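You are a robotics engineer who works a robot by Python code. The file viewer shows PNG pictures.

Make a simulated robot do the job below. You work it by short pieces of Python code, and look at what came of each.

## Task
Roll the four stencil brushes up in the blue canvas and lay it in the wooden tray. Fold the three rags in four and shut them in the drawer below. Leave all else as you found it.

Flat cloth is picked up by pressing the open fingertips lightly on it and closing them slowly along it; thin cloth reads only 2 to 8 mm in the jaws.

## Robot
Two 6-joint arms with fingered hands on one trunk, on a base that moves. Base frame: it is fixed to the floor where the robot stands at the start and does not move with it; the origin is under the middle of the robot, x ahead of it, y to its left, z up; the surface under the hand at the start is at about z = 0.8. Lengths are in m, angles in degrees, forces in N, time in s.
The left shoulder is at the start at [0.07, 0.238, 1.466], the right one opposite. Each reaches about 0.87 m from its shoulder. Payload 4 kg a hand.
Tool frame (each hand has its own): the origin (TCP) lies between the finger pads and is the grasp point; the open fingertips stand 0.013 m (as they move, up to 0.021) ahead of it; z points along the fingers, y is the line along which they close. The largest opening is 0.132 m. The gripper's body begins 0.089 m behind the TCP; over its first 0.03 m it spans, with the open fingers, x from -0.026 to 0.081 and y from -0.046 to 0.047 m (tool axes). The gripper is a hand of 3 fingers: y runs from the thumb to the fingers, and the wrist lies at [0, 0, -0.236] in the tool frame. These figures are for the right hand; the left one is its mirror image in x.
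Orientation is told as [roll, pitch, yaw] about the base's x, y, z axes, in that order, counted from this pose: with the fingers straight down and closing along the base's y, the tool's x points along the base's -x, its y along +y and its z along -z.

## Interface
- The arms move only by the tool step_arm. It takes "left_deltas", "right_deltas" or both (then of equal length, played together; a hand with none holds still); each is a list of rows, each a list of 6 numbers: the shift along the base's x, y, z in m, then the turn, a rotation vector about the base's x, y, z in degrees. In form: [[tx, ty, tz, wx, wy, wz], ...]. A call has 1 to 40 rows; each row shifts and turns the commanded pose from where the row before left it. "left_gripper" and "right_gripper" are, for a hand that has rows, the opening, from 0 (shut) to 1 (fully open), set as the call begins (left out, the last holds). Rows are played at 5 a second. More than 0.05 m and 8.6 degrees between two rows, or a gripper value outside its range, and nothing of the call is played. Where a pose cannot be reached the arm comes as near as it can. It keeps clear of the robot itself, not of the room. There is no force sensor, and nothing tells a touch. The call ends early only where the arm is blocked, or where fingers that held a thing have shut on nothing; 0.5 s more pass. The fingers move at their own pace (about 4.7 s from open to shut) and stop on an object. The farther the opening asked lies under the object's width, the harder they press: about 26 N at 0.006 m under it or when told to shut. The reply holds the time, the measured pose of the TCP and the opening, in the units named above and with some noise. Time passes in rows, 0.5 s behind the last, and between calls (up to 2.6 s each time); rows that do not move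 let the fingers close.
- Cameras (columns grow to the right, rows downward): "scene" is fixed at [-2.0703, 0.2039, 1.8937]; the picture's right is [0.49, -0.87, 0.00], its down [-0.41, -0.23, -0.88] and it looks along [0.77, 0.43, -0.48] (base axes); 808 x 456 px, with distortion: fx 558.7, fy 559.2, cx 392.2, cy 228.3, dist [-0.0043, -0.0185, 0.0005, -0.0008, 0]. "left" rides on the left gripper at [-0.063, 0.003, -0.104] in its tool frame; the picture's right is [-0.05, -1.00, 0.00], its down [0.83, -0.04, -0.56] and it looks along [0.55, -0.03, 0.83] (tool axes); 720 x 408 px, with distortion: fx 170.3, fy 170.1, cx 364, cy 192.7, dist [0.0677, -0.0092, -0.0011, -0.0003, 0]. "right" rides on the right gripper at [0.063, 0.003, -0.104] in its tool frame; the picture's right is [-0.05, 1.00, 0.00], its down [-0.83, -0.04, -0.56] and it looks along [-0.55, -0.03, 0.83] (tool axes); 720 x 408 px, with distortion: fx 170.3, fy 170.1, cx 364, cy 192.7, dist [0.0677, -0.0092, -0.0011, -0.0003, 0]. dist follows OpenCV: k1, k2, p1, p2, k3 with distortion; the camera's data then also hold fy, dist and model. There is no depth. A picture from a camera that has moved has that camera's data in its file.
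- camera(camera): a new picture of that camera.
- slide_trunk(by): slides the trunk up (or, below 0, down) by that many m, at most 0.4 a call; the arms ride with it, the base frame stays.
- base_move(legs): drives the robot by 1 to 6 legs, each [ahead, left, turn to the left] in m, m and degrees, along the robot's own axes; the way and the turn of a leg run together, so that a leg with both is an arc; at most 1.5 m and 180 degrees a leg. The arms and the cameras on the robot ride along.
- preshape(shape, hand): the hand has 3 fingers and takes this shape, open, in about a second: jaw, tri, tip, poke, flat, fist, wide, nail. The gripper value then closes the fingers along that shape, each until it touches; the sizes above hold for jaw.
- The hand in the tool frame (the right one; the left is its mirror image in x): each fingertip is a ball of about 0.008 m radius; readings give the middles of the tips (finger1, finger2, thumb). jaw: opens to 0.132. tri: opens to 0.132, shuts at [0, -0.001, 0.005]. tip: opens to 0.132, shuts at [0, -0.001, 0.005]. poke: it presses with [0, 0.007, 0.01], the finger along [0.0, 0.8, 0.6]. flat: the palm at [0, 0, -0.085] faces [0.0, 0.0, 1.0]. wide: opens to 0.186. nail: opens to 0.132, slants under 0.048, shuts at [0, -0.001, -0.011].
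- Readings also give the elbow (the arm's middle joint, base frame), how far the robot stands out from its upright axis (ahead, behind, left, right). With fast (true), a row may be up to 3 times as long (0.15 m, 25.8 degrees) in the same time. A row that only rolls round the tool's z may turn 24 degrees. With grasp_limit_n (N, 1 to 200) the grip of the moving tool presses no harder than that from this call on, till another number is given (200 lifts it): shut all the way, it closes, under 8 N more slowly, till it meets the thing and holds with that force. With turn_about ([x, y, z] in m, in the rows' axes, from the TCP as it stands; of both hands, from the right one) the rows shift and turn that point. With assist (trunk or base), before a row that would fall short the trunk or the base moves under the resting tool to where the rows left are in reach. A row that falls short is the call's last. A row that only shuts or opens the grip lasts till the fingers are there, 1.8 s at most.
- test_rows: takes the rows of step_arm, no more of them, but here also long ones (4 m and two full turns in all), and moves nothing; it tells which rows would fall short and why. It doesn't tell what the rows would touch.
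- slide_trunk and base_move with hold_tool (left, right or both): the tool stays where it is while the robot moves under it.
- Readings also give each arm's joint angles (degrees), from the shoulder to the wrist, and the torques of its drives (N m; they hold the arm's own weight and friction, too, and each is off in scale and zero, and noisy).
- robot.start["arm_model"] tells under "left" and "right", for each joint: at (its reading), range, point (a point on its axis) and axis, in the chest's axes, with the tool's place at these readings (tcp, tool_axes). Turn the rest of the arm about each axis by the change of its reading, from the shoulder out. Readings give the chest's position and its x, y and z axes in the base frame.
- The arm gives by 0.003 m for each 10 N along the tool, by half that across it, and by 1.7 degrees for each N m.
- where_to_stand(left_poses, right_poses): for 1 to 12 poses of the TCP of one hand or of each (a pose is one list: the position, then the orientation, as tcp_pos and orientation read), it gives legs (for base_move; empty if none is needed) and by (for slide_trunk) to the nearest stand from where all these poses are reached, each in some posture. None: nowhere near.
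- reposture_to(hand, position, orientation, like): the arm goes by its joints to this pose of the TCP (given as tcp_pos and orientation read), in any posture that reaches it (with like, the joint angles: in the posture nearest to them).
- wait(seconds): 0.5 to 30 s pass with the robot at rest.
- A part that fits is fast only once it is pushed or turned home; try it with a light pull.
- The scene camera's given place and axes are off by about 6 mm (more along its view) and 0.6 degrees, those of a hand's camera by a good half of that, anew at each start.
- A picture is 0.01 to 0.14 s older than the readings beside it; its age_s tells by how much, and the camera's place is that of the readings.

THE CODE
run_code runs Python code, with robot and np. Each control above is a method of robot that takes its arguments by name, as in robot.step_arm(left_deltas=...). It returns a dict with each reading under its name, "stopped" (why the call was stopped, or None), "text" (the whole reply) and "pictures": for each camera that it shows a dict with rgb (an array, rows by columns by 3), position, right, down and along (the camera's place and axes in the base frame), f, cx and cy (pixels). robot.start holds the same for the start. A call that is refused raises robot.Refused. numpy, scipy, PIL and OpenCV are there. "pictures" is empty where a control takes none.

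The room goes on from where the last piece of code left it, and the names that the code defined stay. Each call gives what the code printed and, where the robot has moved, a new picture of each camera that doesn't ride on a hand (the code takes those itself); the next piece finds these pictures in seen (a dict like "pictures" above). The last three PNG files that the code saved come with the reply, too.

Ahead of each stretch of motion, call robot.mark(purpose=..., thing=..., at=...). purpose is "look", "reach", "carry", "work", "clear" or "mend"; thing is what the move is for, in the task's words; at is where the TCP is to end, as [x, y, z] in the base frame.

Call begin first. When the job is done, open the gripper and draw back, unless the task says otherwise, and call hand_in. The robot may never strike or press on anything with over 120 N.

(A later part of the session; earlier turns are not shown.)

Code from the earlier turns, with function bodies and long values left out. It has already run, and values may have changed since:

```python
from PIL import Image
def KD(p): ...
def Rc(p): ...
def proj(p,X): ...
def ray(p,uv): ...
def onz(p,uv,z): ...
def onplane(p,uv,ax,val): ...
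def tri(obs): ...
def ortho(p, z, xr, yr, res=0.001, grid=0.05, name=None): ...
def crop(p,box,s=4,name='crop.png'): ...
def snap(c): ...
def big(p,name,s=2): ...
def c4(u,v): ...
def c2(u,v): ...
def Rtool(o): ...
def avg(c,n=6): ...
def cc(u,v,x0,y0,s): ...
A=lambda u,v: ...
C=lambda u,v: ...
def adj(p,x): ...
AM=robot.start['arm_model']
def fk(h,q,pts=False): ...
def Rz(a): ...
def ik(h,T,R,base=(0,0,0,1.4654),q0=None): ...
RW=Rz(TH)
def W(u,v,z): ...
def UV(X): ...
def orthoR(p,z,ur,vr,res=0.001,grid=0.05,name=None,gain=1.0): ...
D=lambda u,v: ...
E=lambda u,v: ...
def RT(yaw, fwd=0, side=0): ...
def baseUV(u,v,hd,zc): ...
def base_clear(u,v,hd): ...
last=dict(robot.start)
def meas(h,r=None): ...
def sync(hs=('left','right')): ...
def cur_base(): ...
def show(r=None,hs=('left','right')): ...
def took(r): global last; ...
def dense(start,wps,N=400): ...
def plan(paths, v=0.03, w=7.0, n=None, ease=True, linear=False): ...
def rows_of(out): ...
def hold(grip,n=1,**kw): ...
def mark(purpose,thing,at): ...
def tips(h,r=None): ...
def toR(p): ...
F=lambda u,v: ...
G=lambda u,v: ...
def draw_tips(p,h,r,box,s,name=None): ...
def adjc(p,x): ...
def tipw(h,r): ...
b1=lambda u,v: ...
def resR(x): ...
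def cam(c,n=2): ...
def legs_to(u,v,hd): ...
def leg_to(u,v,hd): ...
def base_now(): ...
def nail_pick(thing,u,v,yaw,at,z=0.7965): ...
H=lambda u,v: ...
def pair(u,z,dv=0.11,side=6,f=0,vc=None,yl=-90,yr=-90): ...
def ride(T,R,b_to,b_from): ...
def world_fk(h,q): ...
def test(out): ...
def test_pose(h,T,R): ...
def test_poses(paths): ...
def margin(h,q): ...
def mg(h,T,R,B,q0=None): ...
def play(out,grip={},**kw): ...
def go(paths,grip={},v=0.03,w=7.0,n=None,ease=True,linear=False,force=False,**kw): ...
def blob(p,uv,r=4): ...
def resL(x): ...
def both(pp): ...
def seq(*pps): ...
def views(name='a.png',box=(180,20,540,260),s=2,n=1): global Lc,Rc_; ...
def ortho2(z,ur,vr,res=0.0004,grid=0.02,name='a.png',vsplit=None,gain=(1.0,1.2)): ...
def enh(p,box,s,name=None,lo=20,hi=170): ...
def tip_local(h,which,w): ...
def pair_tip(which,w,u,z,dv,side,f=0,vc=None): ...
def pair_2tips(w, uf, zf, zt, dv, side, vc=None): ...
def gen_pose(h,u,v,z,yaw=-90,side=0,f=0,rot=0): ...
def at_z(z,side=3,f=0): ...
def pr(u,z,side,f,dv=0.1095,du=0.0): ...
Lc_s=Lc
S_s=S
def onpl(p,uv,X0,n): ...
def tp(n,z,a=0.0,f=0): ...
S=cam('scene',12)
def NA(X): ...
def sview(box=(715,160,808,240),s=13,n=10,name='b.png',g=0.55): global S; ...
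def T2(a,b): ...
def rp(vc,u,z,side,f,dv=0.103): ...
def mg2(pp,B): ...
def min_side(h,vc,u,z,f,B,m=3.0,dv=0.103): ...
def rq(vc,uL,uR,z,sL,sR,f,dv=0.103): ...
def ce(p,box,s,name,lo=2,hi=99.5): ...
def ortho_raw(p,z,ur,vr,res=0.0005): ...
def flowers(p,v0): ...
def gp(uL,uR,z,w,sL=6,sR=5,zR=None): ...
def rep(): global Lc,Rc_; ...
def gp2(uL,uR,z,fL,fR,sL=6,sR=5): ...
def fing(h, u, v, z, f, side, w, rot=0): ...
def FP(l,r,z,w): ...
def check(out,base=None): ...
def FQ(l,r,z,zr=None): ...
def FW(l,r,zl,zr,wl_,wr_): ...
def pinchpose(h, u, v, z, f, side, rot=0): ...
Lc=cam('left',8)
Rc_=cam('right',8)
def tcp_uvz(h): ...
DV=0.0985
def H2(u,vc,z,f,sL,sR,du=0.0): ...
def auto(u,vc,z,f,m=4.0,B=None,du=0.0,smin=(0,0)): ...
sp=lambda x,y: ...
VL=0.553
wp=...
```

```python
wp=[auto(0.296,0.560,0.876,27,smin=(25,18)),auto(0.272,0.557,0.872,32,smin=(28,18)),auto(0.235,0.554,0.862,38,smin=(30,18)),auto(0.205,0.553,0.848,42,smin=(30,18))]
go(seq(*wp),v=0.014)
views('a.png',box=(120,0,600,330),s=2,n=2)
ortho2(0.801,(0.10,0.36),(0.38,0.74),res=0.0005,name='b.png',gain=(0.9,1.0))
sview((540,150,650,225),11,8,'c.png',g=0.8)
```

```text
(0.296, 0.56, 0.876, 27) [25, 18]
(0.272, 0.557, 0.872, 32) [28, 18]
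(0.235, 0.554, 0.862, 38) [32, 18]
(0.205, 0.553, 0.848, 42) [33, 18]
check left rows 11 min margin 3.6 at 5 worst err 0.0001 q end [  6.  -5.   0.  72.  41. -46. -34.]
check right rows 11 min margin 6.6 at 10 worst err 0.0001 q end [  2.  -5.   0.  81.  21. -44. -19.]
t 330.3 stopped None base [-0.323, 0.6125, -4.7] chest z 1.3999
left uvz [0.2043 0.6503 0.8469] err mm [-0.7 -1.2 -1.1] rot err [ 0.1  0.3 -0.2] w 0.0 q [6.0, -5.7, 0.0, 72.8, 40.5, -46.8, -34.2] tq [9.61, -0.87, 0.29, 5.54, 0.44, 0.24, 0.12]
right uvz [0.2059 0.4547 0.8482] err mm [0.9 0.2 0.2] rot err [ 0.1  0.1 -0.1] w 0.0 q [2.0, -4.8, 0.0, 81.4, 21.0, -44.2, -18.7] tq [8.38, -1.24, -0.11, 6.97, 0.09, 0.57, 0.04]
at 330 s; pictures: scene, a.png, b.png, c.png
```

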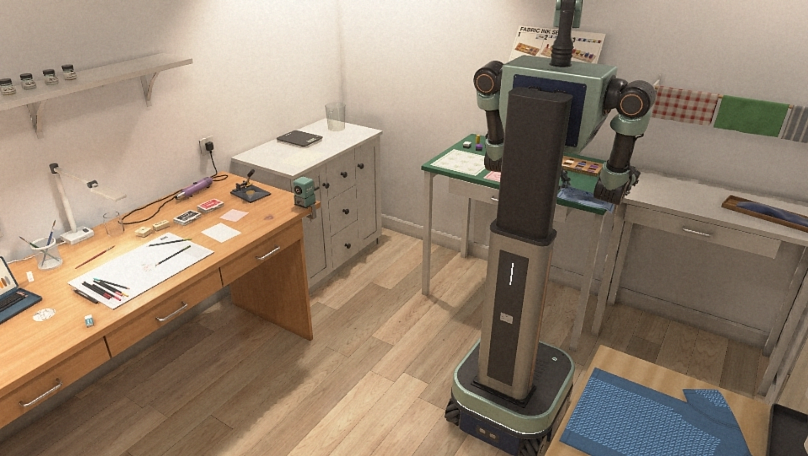

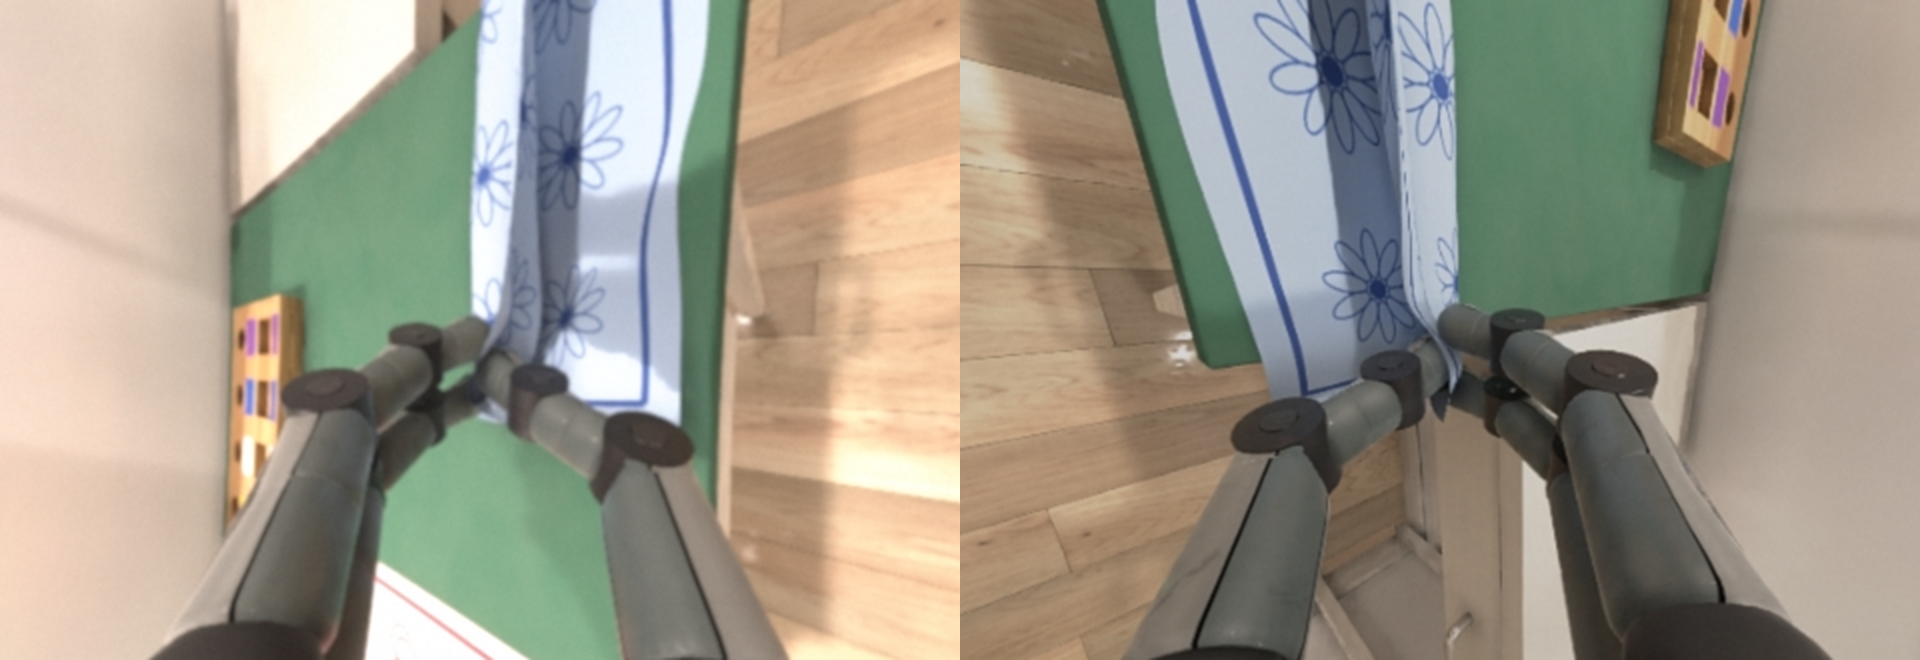

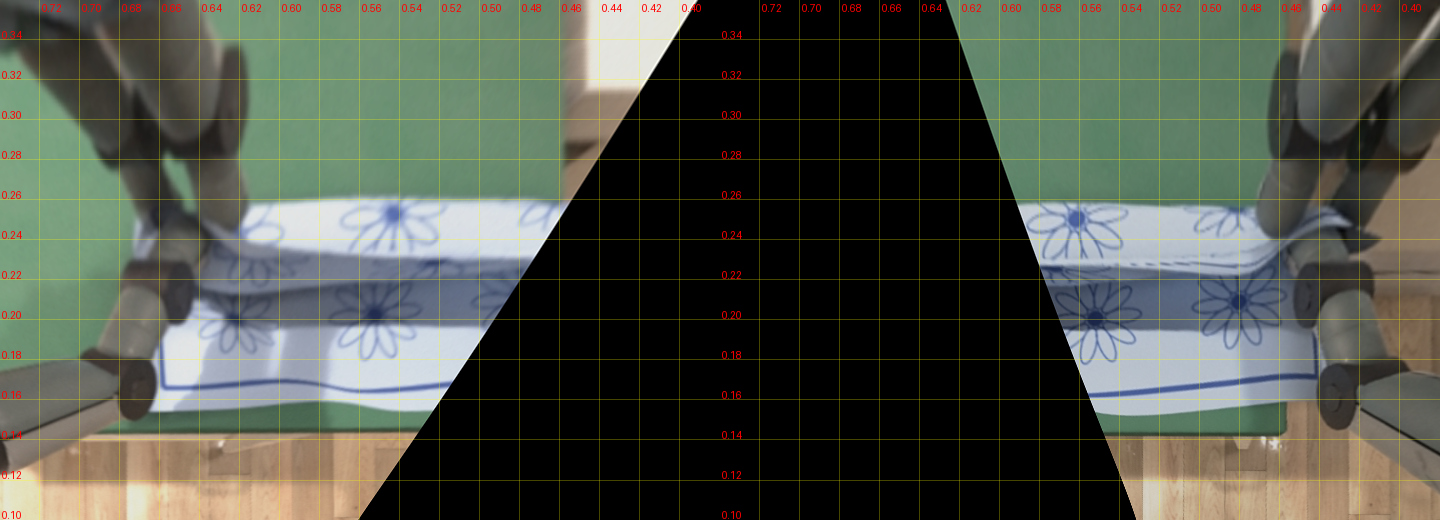

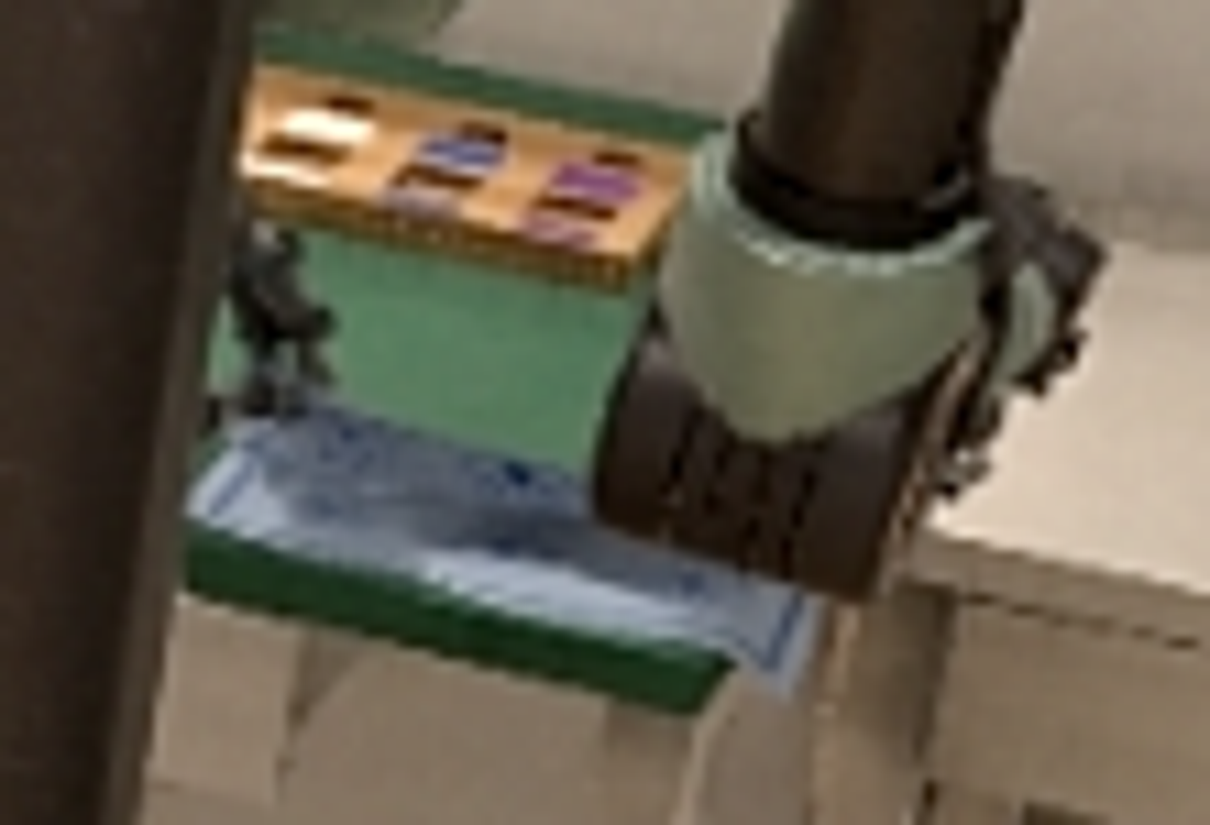

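```python
wp=[auto(0.186,0.551,0.838,47,smin=(30,18)),auto(0.172,0.550,0.829,50,smin=(30,18))]
go(seq(*wp),v=0.010)
print(tips('left')); print(tips('right'))
views('a.png',box=(120,0,600,330),s=2,n=2)
ortho2(0.805,(0.10,0.36),(0.38,0.74),res=0.0005,name='b.png',gain=(0.9,1.0))
sview((540,150,650,225),11,8,'c.png',g=0.8)
```

```text
(0.186, 0.551, 0.838, 47) [34, 18]
(0.172, 0.55, 0.829, 50) [34, 18]
check left rows 6 min margin 4.2 at 0 worst err 0.0000 q end [ -1.  -5.   0.  72.  55. -38. -53.]
check right rows 6 min margin 6.6 at 0 worst err 0.0001 q end [ -6.  -5.   0.  81.  32. -31. -32.]
t 331.7 stopped None base [-0.323, 0.6125, -4.7] chest z 1.3999
left uvz [0.171  0.647  0.8269] err mm [-1.  -1.5 -2.1] rot err [-0.   0.3  0.1] w 0.0 q [-0.8, -5.8, 0.0, 72.7, 54.2, -38.0, -52.4] tq [7.29, -1.94, 0.33, 5.61, 0.55, 0.26, 0.06]
right uvz [0.1717 0.4512 0.8283] err mm [-0.3 -0.3 -0.7] rot err [ 0.1  0.3 -0.1] w 0.0 q [-5.9, -4.4, 0.0, 81.9, 31.4, -31.2, -31.3] tq [6.6, -0.28, -0.1, 7.23, 0.3, 0.69, 0.01]
[[0.1746 0.6345 0.8334]
 [0.1831 0.6544 0.8248]
 [0.1706 0.6458 0.8233]]
[[0.1771 0.4647 0.8302]
 [0.18   0.4411 0.8252]
 [0.1715 0.4527 0.8219]]
at 332 s; pictures: scene, a.png, b.png, c.png
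```

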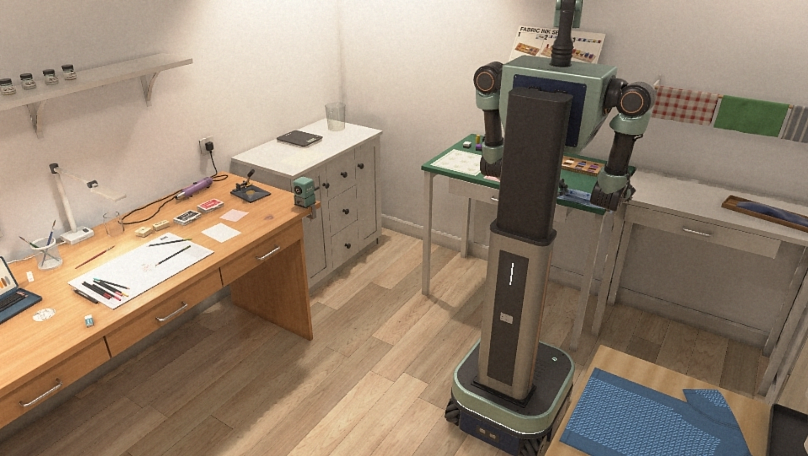

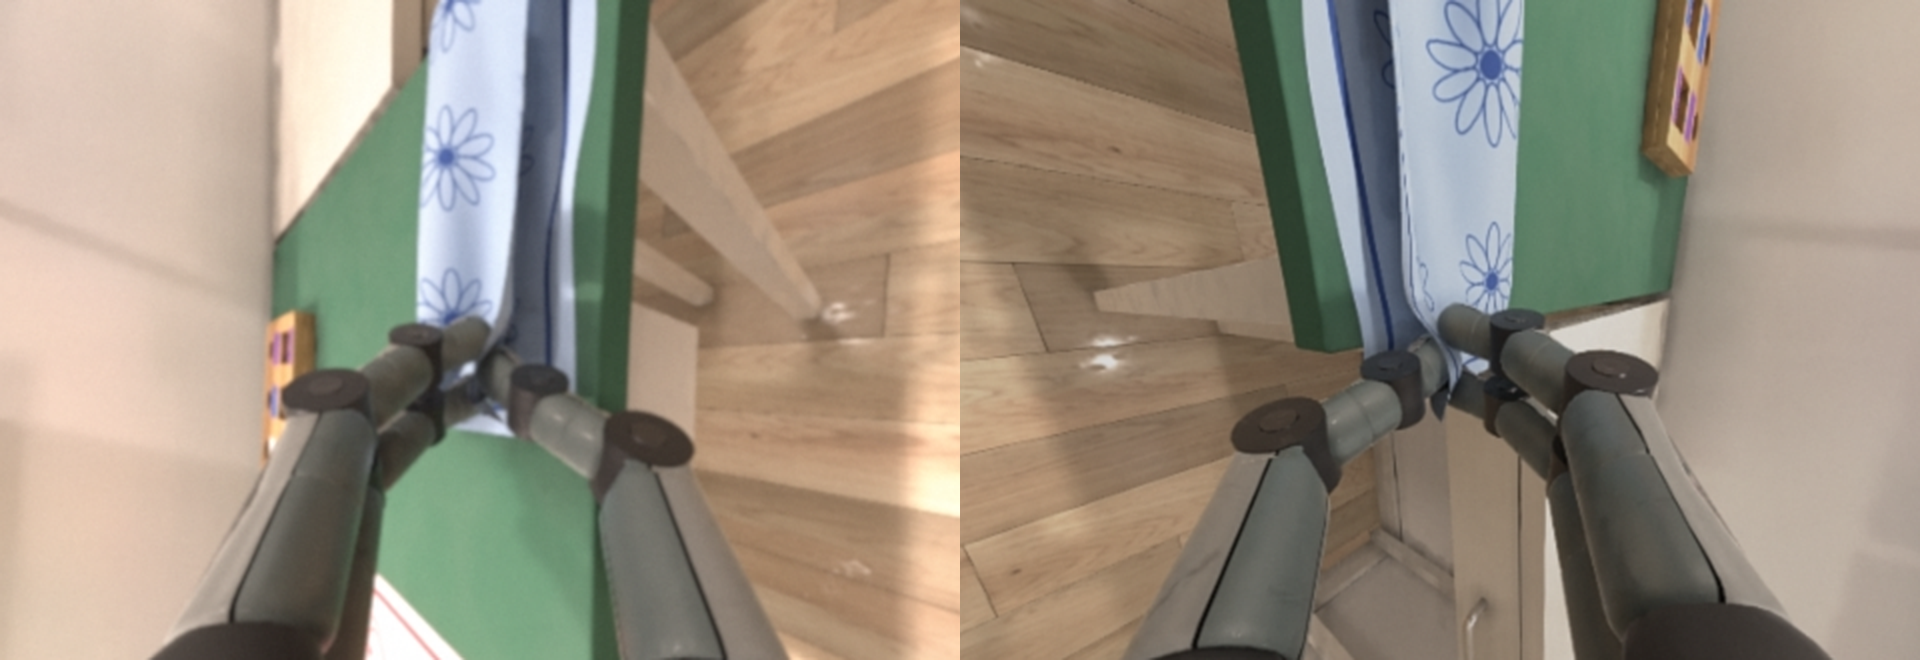

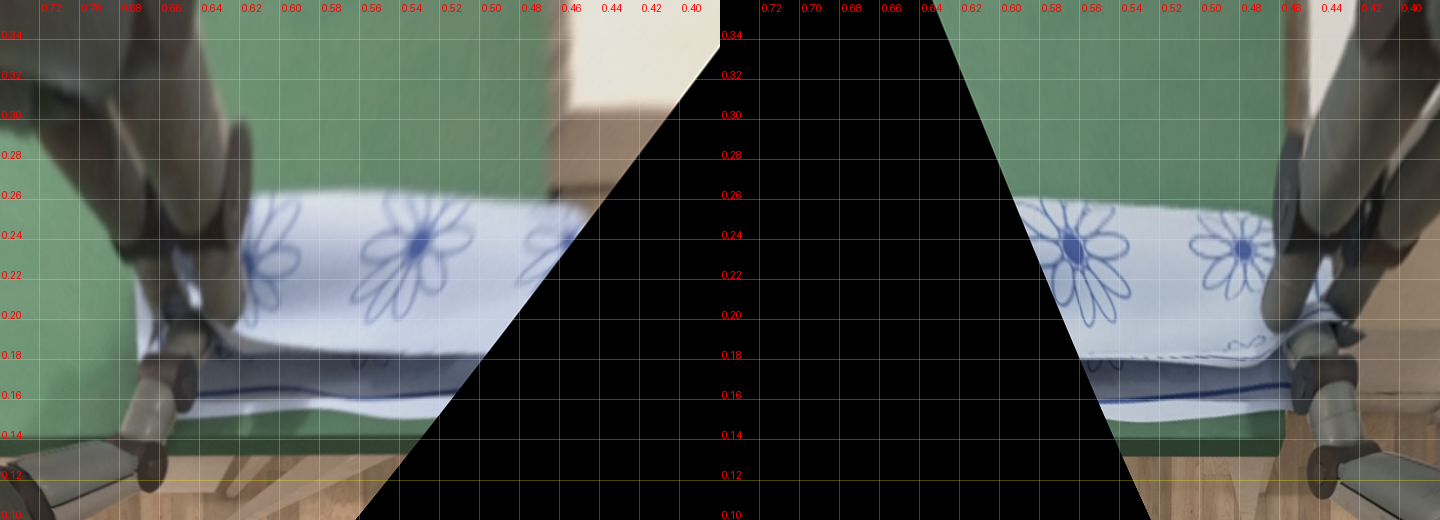

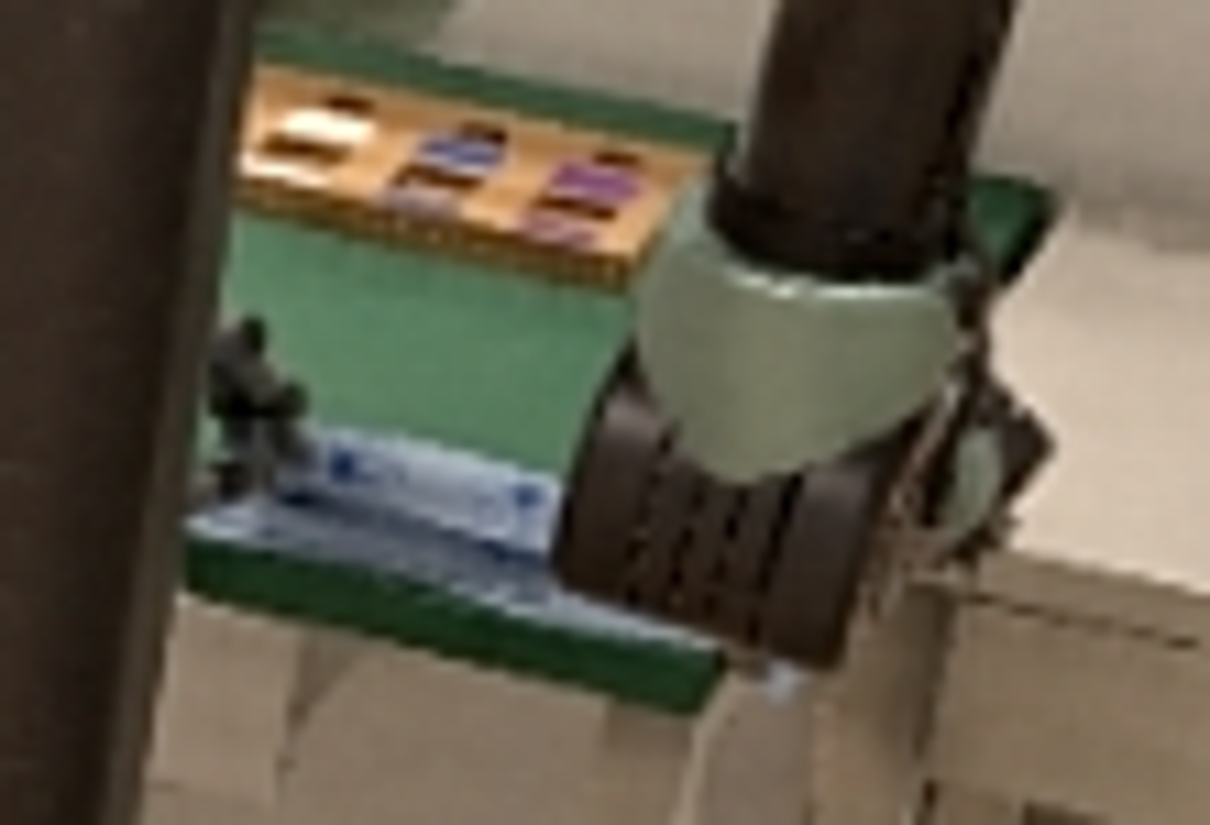

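```python
mark('clear','blue rag',W(0.10,0.45,0.87))
go(seq(H2(0.170,0.550,0.832,50,34,18)),grip={'left':0.026,'right':0.026},n=5,ease=False)
go({'left':[gen_pose('left',0.135,0.652,0.828,side=34,f=50),gen_pose('left',0.11,0.68,0.85,side=30,f=42),gen_pose('left',0.115,0.72,0.885,side=24,f=30)],
    'right':[gen_pose('right',0.135,0.451,0.828,side=18,f=50),gen_pose('right',0.11,0.44,0.85,side=20,f=42),gen_pose('right',0.125,0.42,0.885,side=22,f=30)]},v=0.014)
views('a.png',box=(120,0,600,330),s=2,n=2)
ortho2(0.805,(0.10,0.36),(0.38,0.74),res=0.0005,name='b.png',gain=(0.9,1.0))
sview((540,150,650,225),11,8,'c.png',g=0.8)
```

```text
check left rows 5 min margin 4.2 at 4 worst err 0.0000 q end [ -1.  -5.   0.  74.  54. -38. -52.]
check right rows 5 min margin 7.0 at 4 worst err 0.0000 q end [ -6.  -5.   0.  82.  31. -31. -32.]
t 334.1 stopped None base [-0.323, 0.6125, -4.7] chest z 1.3999
left uvz [0.169  0.6473 0.8299] err mm [-1.  -1.2 -2.1] rot err [-0.   0.3  0.1] w 0.0266 q [-1.4, -5.8, 0.0, 73.9, 53.5, -38.4, -51.6] tq [6.87, -2.34, 0.33, 5.32, 0.56, 0.09, 0.08]
right uvz [0.1702 0.4514 0.8318] err mm [ 0.2 -0.1 -0.2] rot err [ 0.1  0.3 -0.1] w 0.0258 q [-6.3, -4.5, 0.0, 83.0, 30.7, -31.8, -30.7] tq [7.15, -0.74, -0.2, 6.69, 0.39, 0.51, 0.0]
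check left rows 12 min margin 4.1 at 1 worst err 0.0001 q end [ -8.  -1.   0. 102.  25. -66. -11.]
check right rows 12 min margin 6.8 at 2 worst err 0.0001 q end [ -6.   3.   0. 101.  27. -67. -10.]
t 337.1 stopped None base [-0.323, 0.6125, -4.7] chest z 1.3999
left uvz [0.1146 0.7186 0.8836] err mm [-0.4 -1.4 -1.4] rot err [-0.   0.3  0. ] w 0.0252 q [-8.1, -1.7, 0.0, 102.3, 24.7, -66.8, -11.1] tq [5.86, -0.31, 0.31, 5.72, 0.49, 0.34, 0.09]
right uvz [0.1249 0.4191 0.8848] err mm [-0.1 -0.9 -0.2] rot err [ 0.2 -0.  -0.1] w 0.0258 q [-6.3, 3.5, 0.0, 101.1, 27.5, -66.4, -9.6] tq [6.89, 1.03, -0.19, 6.9, 0.42, 0.52, 0.0]
at 337 s; pictures: scene, a.png, b.png, c.png
```

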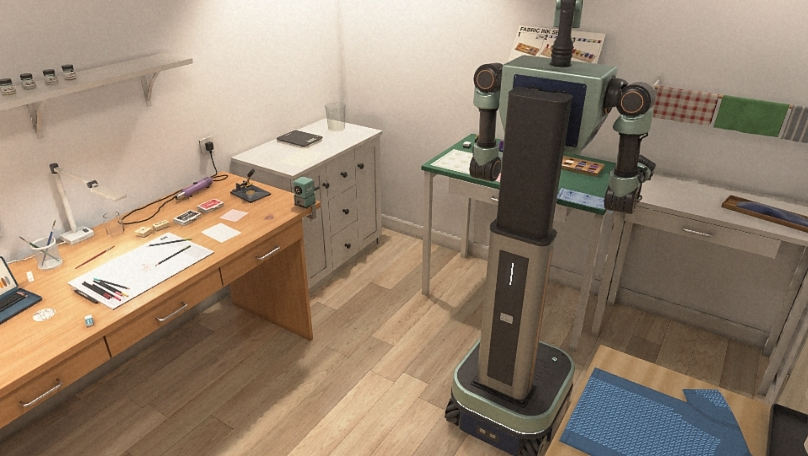

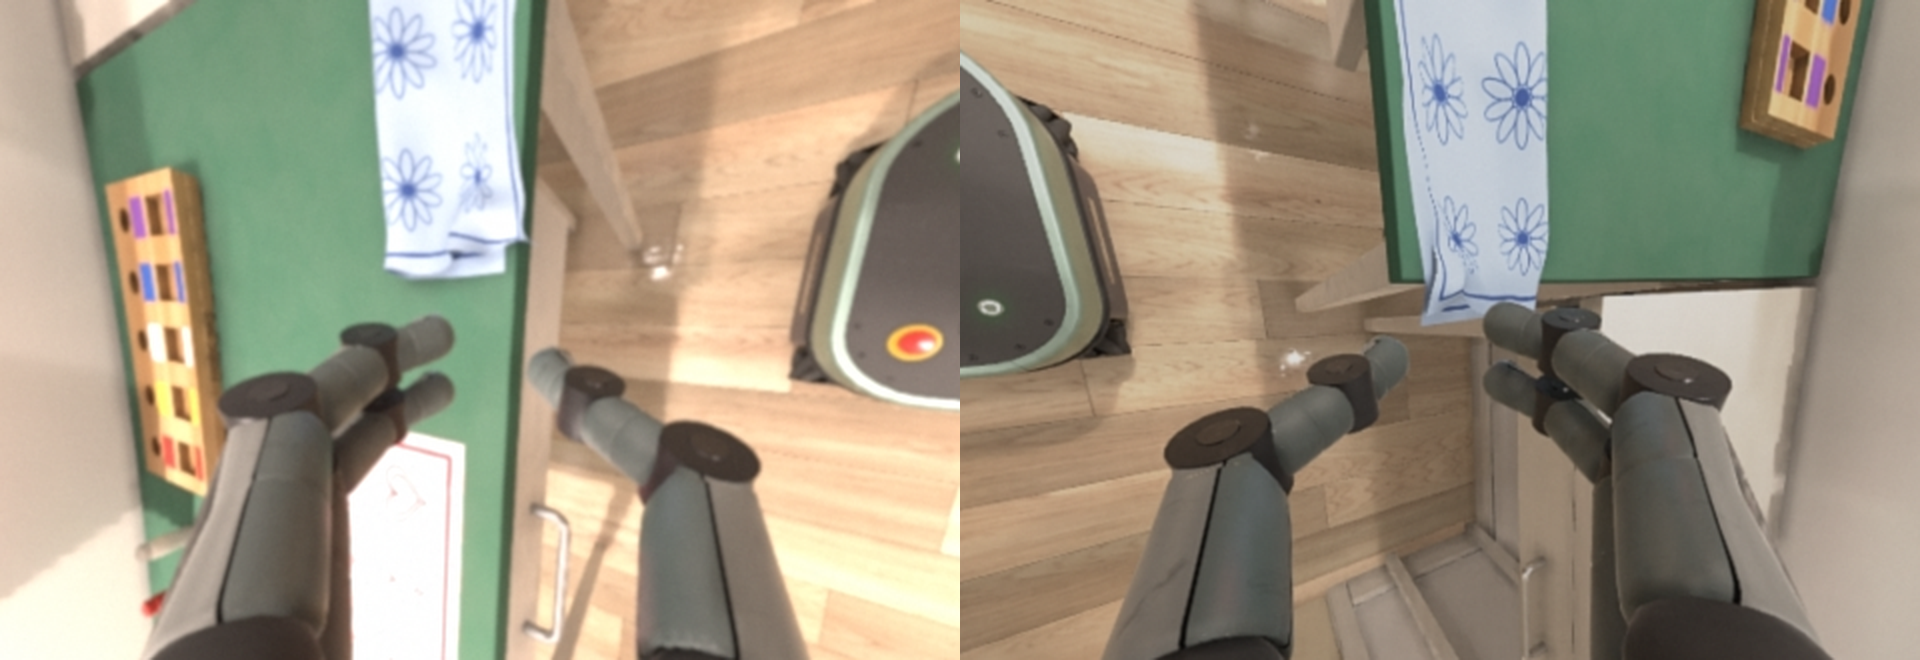

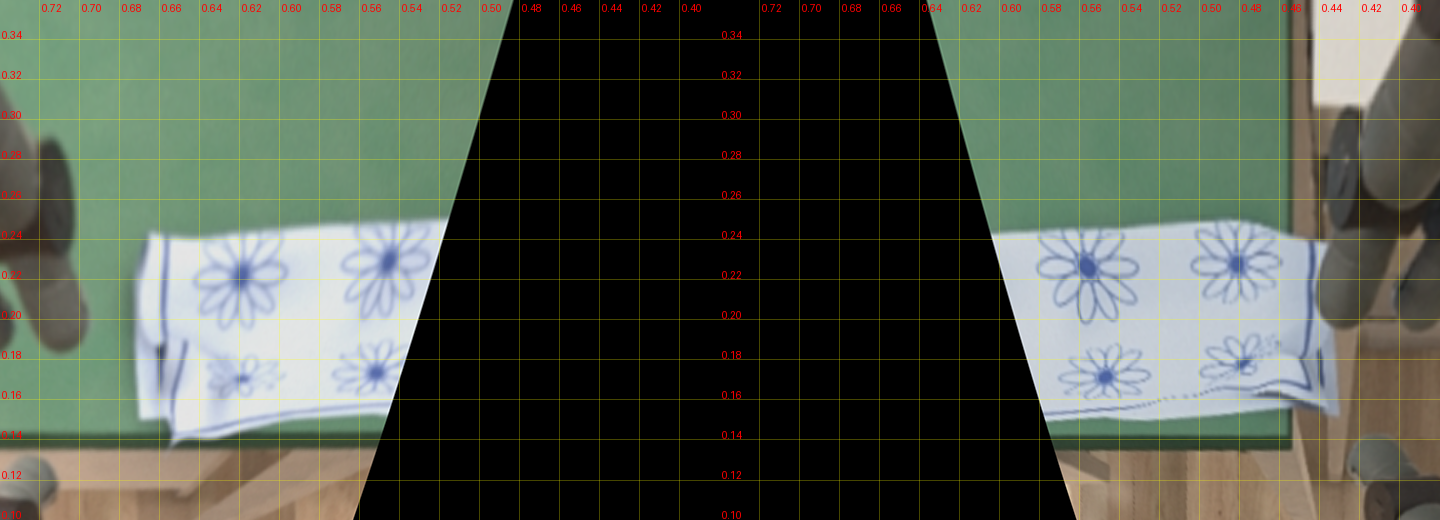

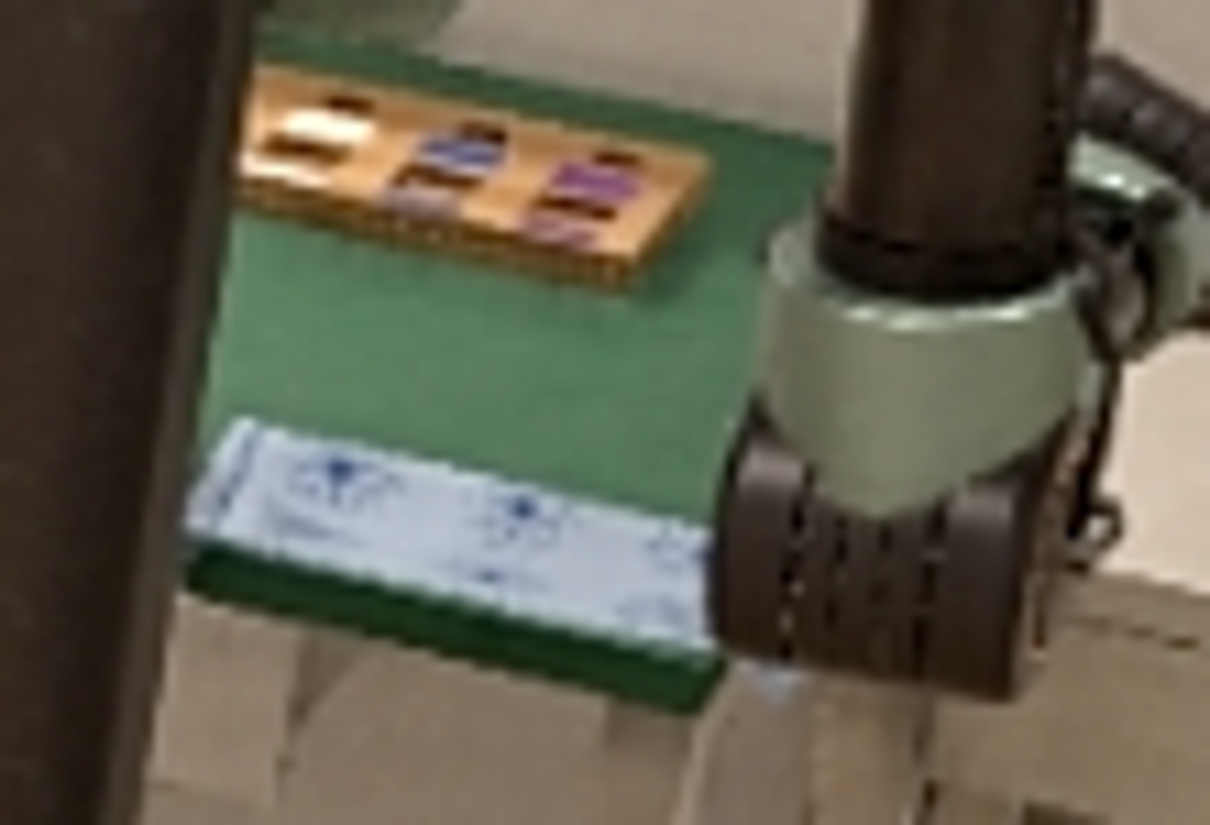

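```python
Lc=cam('left',6); ce(Lc,(360,230,430,340),9,'a.png')
def T3(obs):
    X,e=tri(obs); return np.round(UV(X),4),e
print('postR',T3([(Lc,(120+533/2-.5,510/2-.5)),(Lc_s,(252.0,132.7)),(S_s,(514.2,201.2))]))
print('postL',T3([(Lc,(120+525/2-.5,628/2-.5)),(Lc_s,(227.3,167.5)),(S_s,(492.3,196.5))]))
for z in (0.728,0.731,0.734): print(z,np.round(UV(onz(Lc,(120+562/2-.5,575/2-.5),z)),4),np.round(UV(onz(Lc_s,(251.5,160.3),z)),4))
B=cur_base()
for f in (70,80,88):
    for side in (0,10):
        o=[]
        for u in (0.06,0.122,0.0,-0.10,-0.17):
            q,e=ik('left',*gen_pose('left',u,0.906,0.731,side=side,f=f),B,[0,10,0,60,150,-30,-150]); o.append((round(float(margin('left',q))),round(float(e),3),np.round(q[[0,3,4,5,6]]).astype(int).tolist()))
        print(f,side,o)
```

```text
postR (array([0.1489, 0.8522, 0.7326]), [array([-0.5,  0.1]), array([0.4, 0.3]), array([0., 0.])])
postL (array([0.15  , 0.9637, 0.729 ]), [array([-0.2, -1.1]), array([ 0.9, -0.1]), array([-0.3, -0.4])])
0.728 [0.1208 0.9028 0.728 ] [0.1236 0.9105 0.728 ]
0.731 [0.1201 0.9005 0.731 ] [0.1228 0.9083 0.731 ]
0.734 [0.1194 0.8982 0.734 ] [0.122 0.906 0.734]
70 0 [(0, 0.059, [-10, 45, 164, -35, -170]), (0, 0.049, [1, 33, 164, -36, -169]), (0, 0.07, [-19, 50, 164, -38, -171]), (0, 0.084, [-29, 52, 164, -47, -172]), (0, 0.092, [-34, 48, 164, -56, -172])]
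70 10 [(3, 0.0, [-7, 40, 161, -41, -153]), (5, 0.0, [6, 24, 159, -44, -153]), (0, 0.004, [-16, 47, 164, -43, -156]), (0, 0.028, [-27, 49, 164, -51, -160]), (0, 0.04, [-32, 45, 164, -59, -163])]
80 0 [(0, 0.072, [8, 5, 164, -66, -172]), (0, 0.069, [2, 28, 164, -48, -169]), (0, 0.079, [-3, 16, 164, -67, -172]), (0, 0.09, [-15, 20, 164, -74, -172]), (0, 0.093, [-15, 9, 164, -85, -172])]
80 10 [(0, 0.019, [0, 22, 164, -60, -162]), (0, 0.028, [6, 22, 164, -54, -160]), (0, 0.022, [3, 6, 164, -73, -166]), (0, 0.033, [-9, 11, 164, -80, -167]), (0, 0.039, [-21, 22, 164, -80, -166])]
88 0 [(0, 0.09, [9, 2, 164, -75, -172]), (0, 0.087, [1, 28, 164, -55, -169]), (0, 0.093, [3, 2, 164, -81, -172]), (0, 0.096, [-16, 22, 164, -80, -170]), (0, 0.102, [-22, 22, 164, -86, -170])]
88 10 [(0, 0.045, [-4, 28, 164, -62, -164]), (0, 0.057, [5, 22, 164, -61, -163]), (0, 0.051, [4, 2, 164, -82, -169]), (0, 0.059, [-8, 8, 164, -87, -170]), (0, 0.06, [-21, 22, 164, -86, -168])]
at 337 s; pictures: a.png
```

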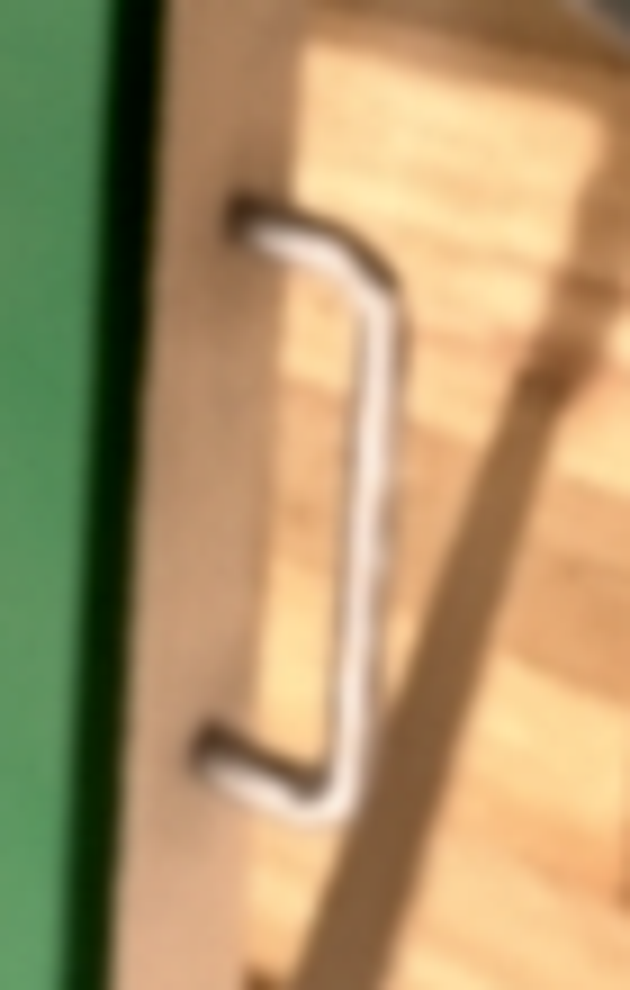

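```python
show()
```

```text
t 337.1 stopped None base [-0.323, 0.6125, -4.7] chest z 1.3999
left uvz [0.1146 0.7186 0.8836] err mm [-0.4 -1.4 -1.4] rot err [-0.   0.3  0. ] w 0.0252 q [-8.1, -1.7, 0.0, 102.3, 24.7, -66.8, -11.1] tq [5.86, -0.31, 0.31, 5.72, 0.49, 0.34, 0.09]
right uvz [0.1249 0.4191 0.8848] err mm [-0.1 -0.9 -0.2] rot err [ 0.2 -0.  -0.1] w 0.0258 q [-6.3, 3.5, 0.0, 101.1, 27.5, -66.4, -9.6] tq [6.89, 1.03, -0.19, 6.9, 0.42, 0.52, 0.0]
at 337 s; pictures: none, as the robot has not moved
```

```python
print(AM['left']['range'],AM['right']['range'])
views('a.png',(0,0,720,408),1,2)
S=cam('scene',6); Image.fromarray(S['rgb']).resize((1616,912),Image.BICUBIC).save('b.png')
```

```text
[[-66.0, 170.0], [-23.0, 147.0], [0.0, 0.0], [2.0, 144.0], [-164.0, 164.0], [-115.0, 115.0], [-172.0, 172.0]] [[-66.0, 170.0], [-23.0, 147.0], [0.0, 0.0], [2.0, 144.0], [-164.0, 164.0], [-115.0, 115.0], [-172.0, 172.0]]
at 337 s; pictures: a.png, b.png
```

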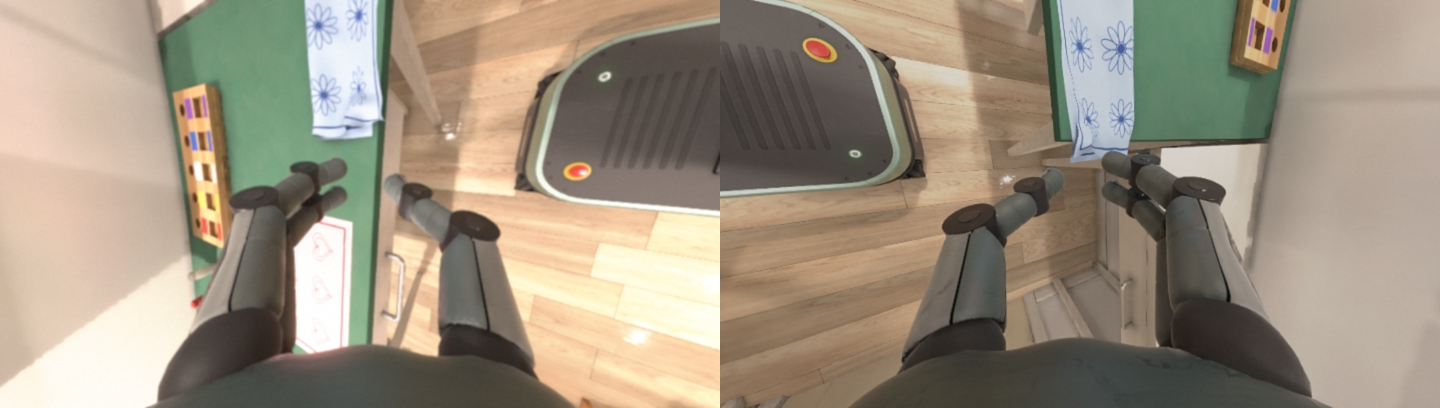

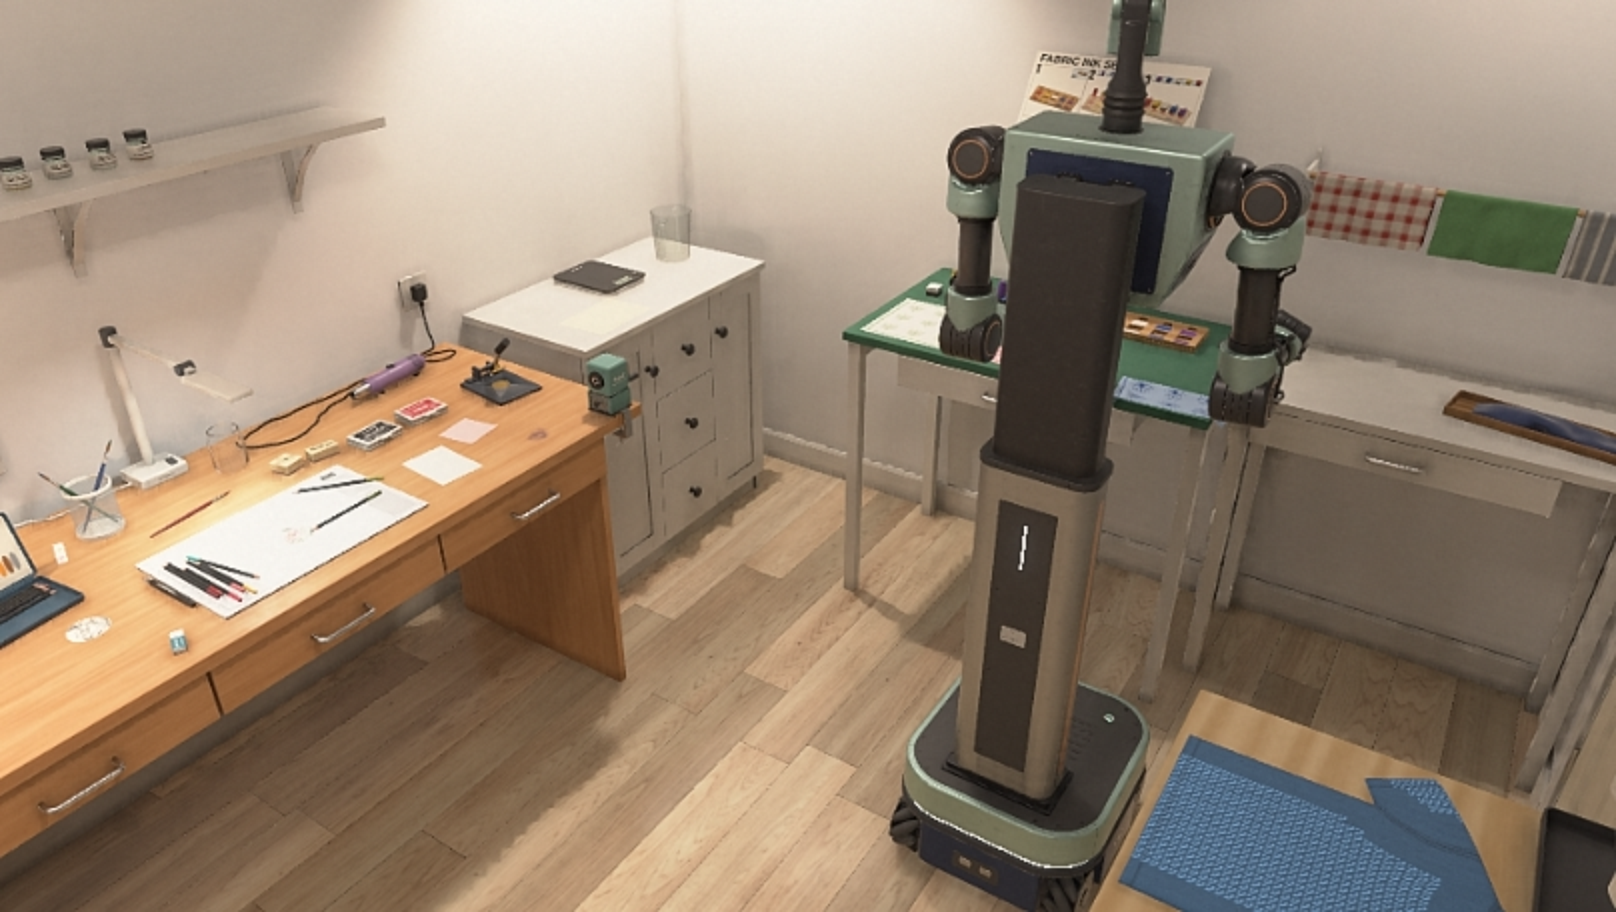

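```python
B=cur_base()
for zc in (1.40,1.30,1.22):
  Bz=B[:3]+(zc,)
  print('zc',zc)
  for f in (45,50,55,60,65):
    for s in (0,10,20):
        q=np.array(last['left_joint angles'],float); ms=[]
        for u in (0.09,0.121,0.07,0.02,-0.03,-0.08,-0.13,-0.18):
            q,e=ik('left',*gen_pose('left',u,0.906,0.731,side=s,f=f),Bz,q); ms.append(round(margin('left',q)) if e<1e-3 else -99)
        print(f,s,ms,np.round(q))
ce(Lc,(360,230,440,340),8,'a.png')
```

```text
zc 1.4
45 0 [20, 20, 20, 21, 22, 22, 22, 18] [-48.  12.   0.  84.   6.   9.   6.]
45 10 [25, 24, 25, 26, 27, 28, 24, 16] [ -47.   18.    0.   81.  148.  -17. -131.]
45 20 [28, 27, 29, 30, 31, 32, 27, 22] [ -44.   22.    0.   75.  138.  -28. -118.]
50 0 [20, 19, 20, 21, 21, -99, -99, -99] [ -47.   12.    0.   78.  164.  -19. -172.]
50 10 [24, 24, 25, 26, 26, 27, 13, 3] [ -46.   17.    0.   76.  161.  -24. -145.]
50 20 [28, 27, 28, 29, 30, 31, 24, 16] [ -43.   21.    0.   70.  148.  -34. -130.]
55 0 [19, 19, 17, -99, -99, -99, -99, -99] [ -45.   11.    0.   72.  164.  -28. -172.]
55 10 [24, 23, 24, 25, 20, 10, 2, -99] [ -44.   16.    0.   70.  164.  -32. -153.]
55 20 [27, 26, 27, 28, 29, 22, 15, 10] [ -41.   20.    0.   64.  154.  -41. -139.]
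60 0 [19, 19, 19, 19, 20, 20, 20, 19] [-43.  10.   0.  67.   4.  36.   6.]
60 10 [23, 23, 21, 14, 8, 2, -99, -99] [ -41.   15.    0.   63.  164.  -41. -158.]
60 20 [26, 26, 27, 25, 20, 14, 10, 6] [ -38.   18.    0.   57.  158.  -49. -146.]
65 0 [18, 18, 19, 19, 19, 19, 19, 19] [-39.   9.   0.  59.   4.  46.   7.]
65 10 [11, 13, 9, 5, 1, -99, -99, -99] [ -37.   14.    0.   54.  164.  -50. -161.]
65 20 [22, 20, 21, 18, 13, 9, 6, 3] [ -34.   17.    0.   48.  161.  -57. -151.]
zc 1.3
45 0 [25, 24, 26, 27, 25, 16, 9, 2] [-64.  20.   0. 110. -68.  -7.  87.]
45 10 [32, 30, 33, 33, 25, 16, 9, 2] [-64.  29.   0. 107.   2.   4.  25.]
45 20 [37, 35, 38, 35, 26, 18, 10, 4] [ -62.   35.    0.  102.  153.  -14. -119.]
50 0 [25, 24, 25, 27, 24, 16, 9, 3] [ -63.   18.    0.  106. -129.   -9.  146.]
50 10 [31, 30, 32, 32, 24, 16, -99, -99] [ -63.   26.    0.  103.  164.  -12. -159.]
50 20 [36, 34, 37, 34, 26, 18, 11, 1] [ -61.   32.    0.   99.  163.  -20. -133.]
55 0 [24, 23, 24, 26, 24, 16, 10, 4] [ -62.   17.    0.  101. -151.  -16.  167.]
55 10 [30, 29, 31, 32, 24, 7, -99, -99] [ -61.   24.    0.   98.  164.  -20. -162.]
55 20 [35, 33, 36, 34, 26, 19, 5, -99] [ -60.   30.    0.   94.  164.  -27. -142.]
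60 0 [23, 23, 24, 25, 21, 7, 1, -99] [ -60.   15.    0.   97. -160.  -24.  172.]
60 10 [29, 28, 30, 31, 10, -99, -99, -99] [ -60.   22.    0.   93.  164.  -28. -163.]
60 20 [34, 32, 34, 34, 22, 9, -99, -99] [ -58.   28.    0.   90.  164.  -34. -147.]
65 0 [22, 22, 23, 24, 24, 18, 13, 8] [-58.  14.   0.  91.  15.  32.  -1.]
65 10 [28, 27, 29, 10, -99, -99, -99, -99] [ -57.   20.    0.   87.  164.  -36. -165.]
65 20 [32, 31, 33, 22, 11, 2, -99, -99] [ -55.   25.    0.   84.  164.  -41. -151.]
zc 1.22
45 0 [30, 30, 28, 23, 18, 8, -99, -99] [-66.  34.   0. 129. -60. -21.  88.]
45 10 [34, 38, 31, 26, 16, 5, -99, -99] [ -66.   86.    0.  139. -102.  -86.  132.]
45 20 [39, 43, 37, 26, 15, 4, -99, -99] [ -66.   89.    0.  133. -104.  -79.  142.]
50 0 [31, 29, 29, 25, 16, 7, -99, -99] [-66.  30.   0. 125. -84. -18. 108.]
50 10 [35, 38, 32, 25, 15, 5, -99, -99] [ -66.   46.    0.  123. -101.  -21.  138.]
50 20 [40, 43, 36, 25, 15, 4, -99, -99] [-66.  82.   0. 130.  69.  75. -35.]
55 0 [30, 29, 31, 25, 15, 7, -99, -99] [ -66.   26.    0.  121. -110.  -18.  132.]
55 10 [36, 37, 34, 24, 14, 5, -99, -99] [ -66.   39.    0.  119. -125.  -21.  156.]
55 20 [39, 42, 35, 25, 15, -99, -99, -99] [ -66.   44.    0.  109.  164.  -24. -172.]
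60 0 [29, 28, 30, 24, 15, 7, -99, -99] [ -66.   23.    0.  116. -132.  -22.  152.]
60 10 [37, 35, 33, 23, 14, 6, -99, -99] [ -66.   34.    0.  114. -144.  -24.  170.]
60 20 [38, 41, 34, 25, -99, -99, -99, -99] [ -66.   40.    0.  105.  164.  -30. -168.]
65 0 [28, 27, 29, 24, 16, 8, 1, -99] [ -66.   20.    0.  111. -146.  -27.  164.]
65 10 [36, 34, 33, -99, 15, 7, 1, -99] [-66.  30.   0. 109.  25.  30.  -1.]
65 20 [38, 39, 34, 16, -99, -99, -99, -99] [ -66.   37.    0.  101.  164.  -36. -165.]
at 337 s; pictures: a.png
```

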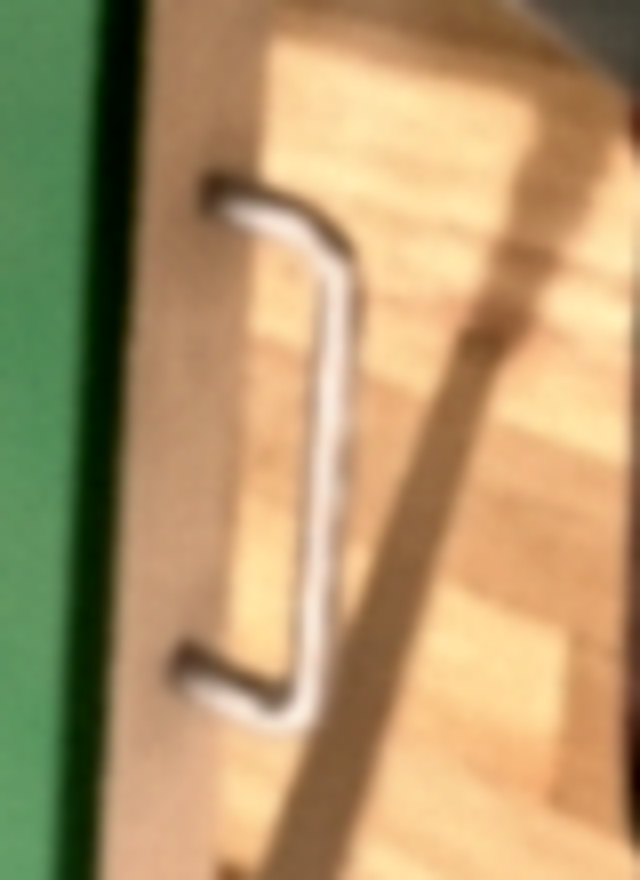

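```python
Lprev=Lc
fH,sH=52,16
T,R=gen_pose('left',0.121,0.906,0.731,side=sH,f=fH)
pre=(T-0.045*R[:,2],R); print(UV(pre[0]))
mark('reach','drawer handle',T)
go({'left':[gen_pose('left',0.085,0.83,0.835,side=20,f=40),pre]},v=0.035,w=5)
Lc=cam('left',3); crop(Lc,(220,60,520,300),4,'a.png')
```

```text
[0.0869 0.9184 0.7576]
check left rows 9 min margin 10.2 at 0 worst err 0.0001 q end [-13.  20.   0.  66. 101. -24. -83.]
t 340.1 stopped None base [-0.323, 0.6125, -4.7] chest z 1.3999
left uvz [0.0869 0.9163 0.7559] err mm [ 0.  -2.1 -1.7] rot err [ 0.   0.2 -0.1] w 0.0252 q [-12.6, 19.4, 0.0, 66.6, 100.1, -23.7, -81.8] tq [3.78, 5.82, 0.31, 4.45, 0.3, -0.05, 0.15]
at 340 s; pictures: scene, a.png
```

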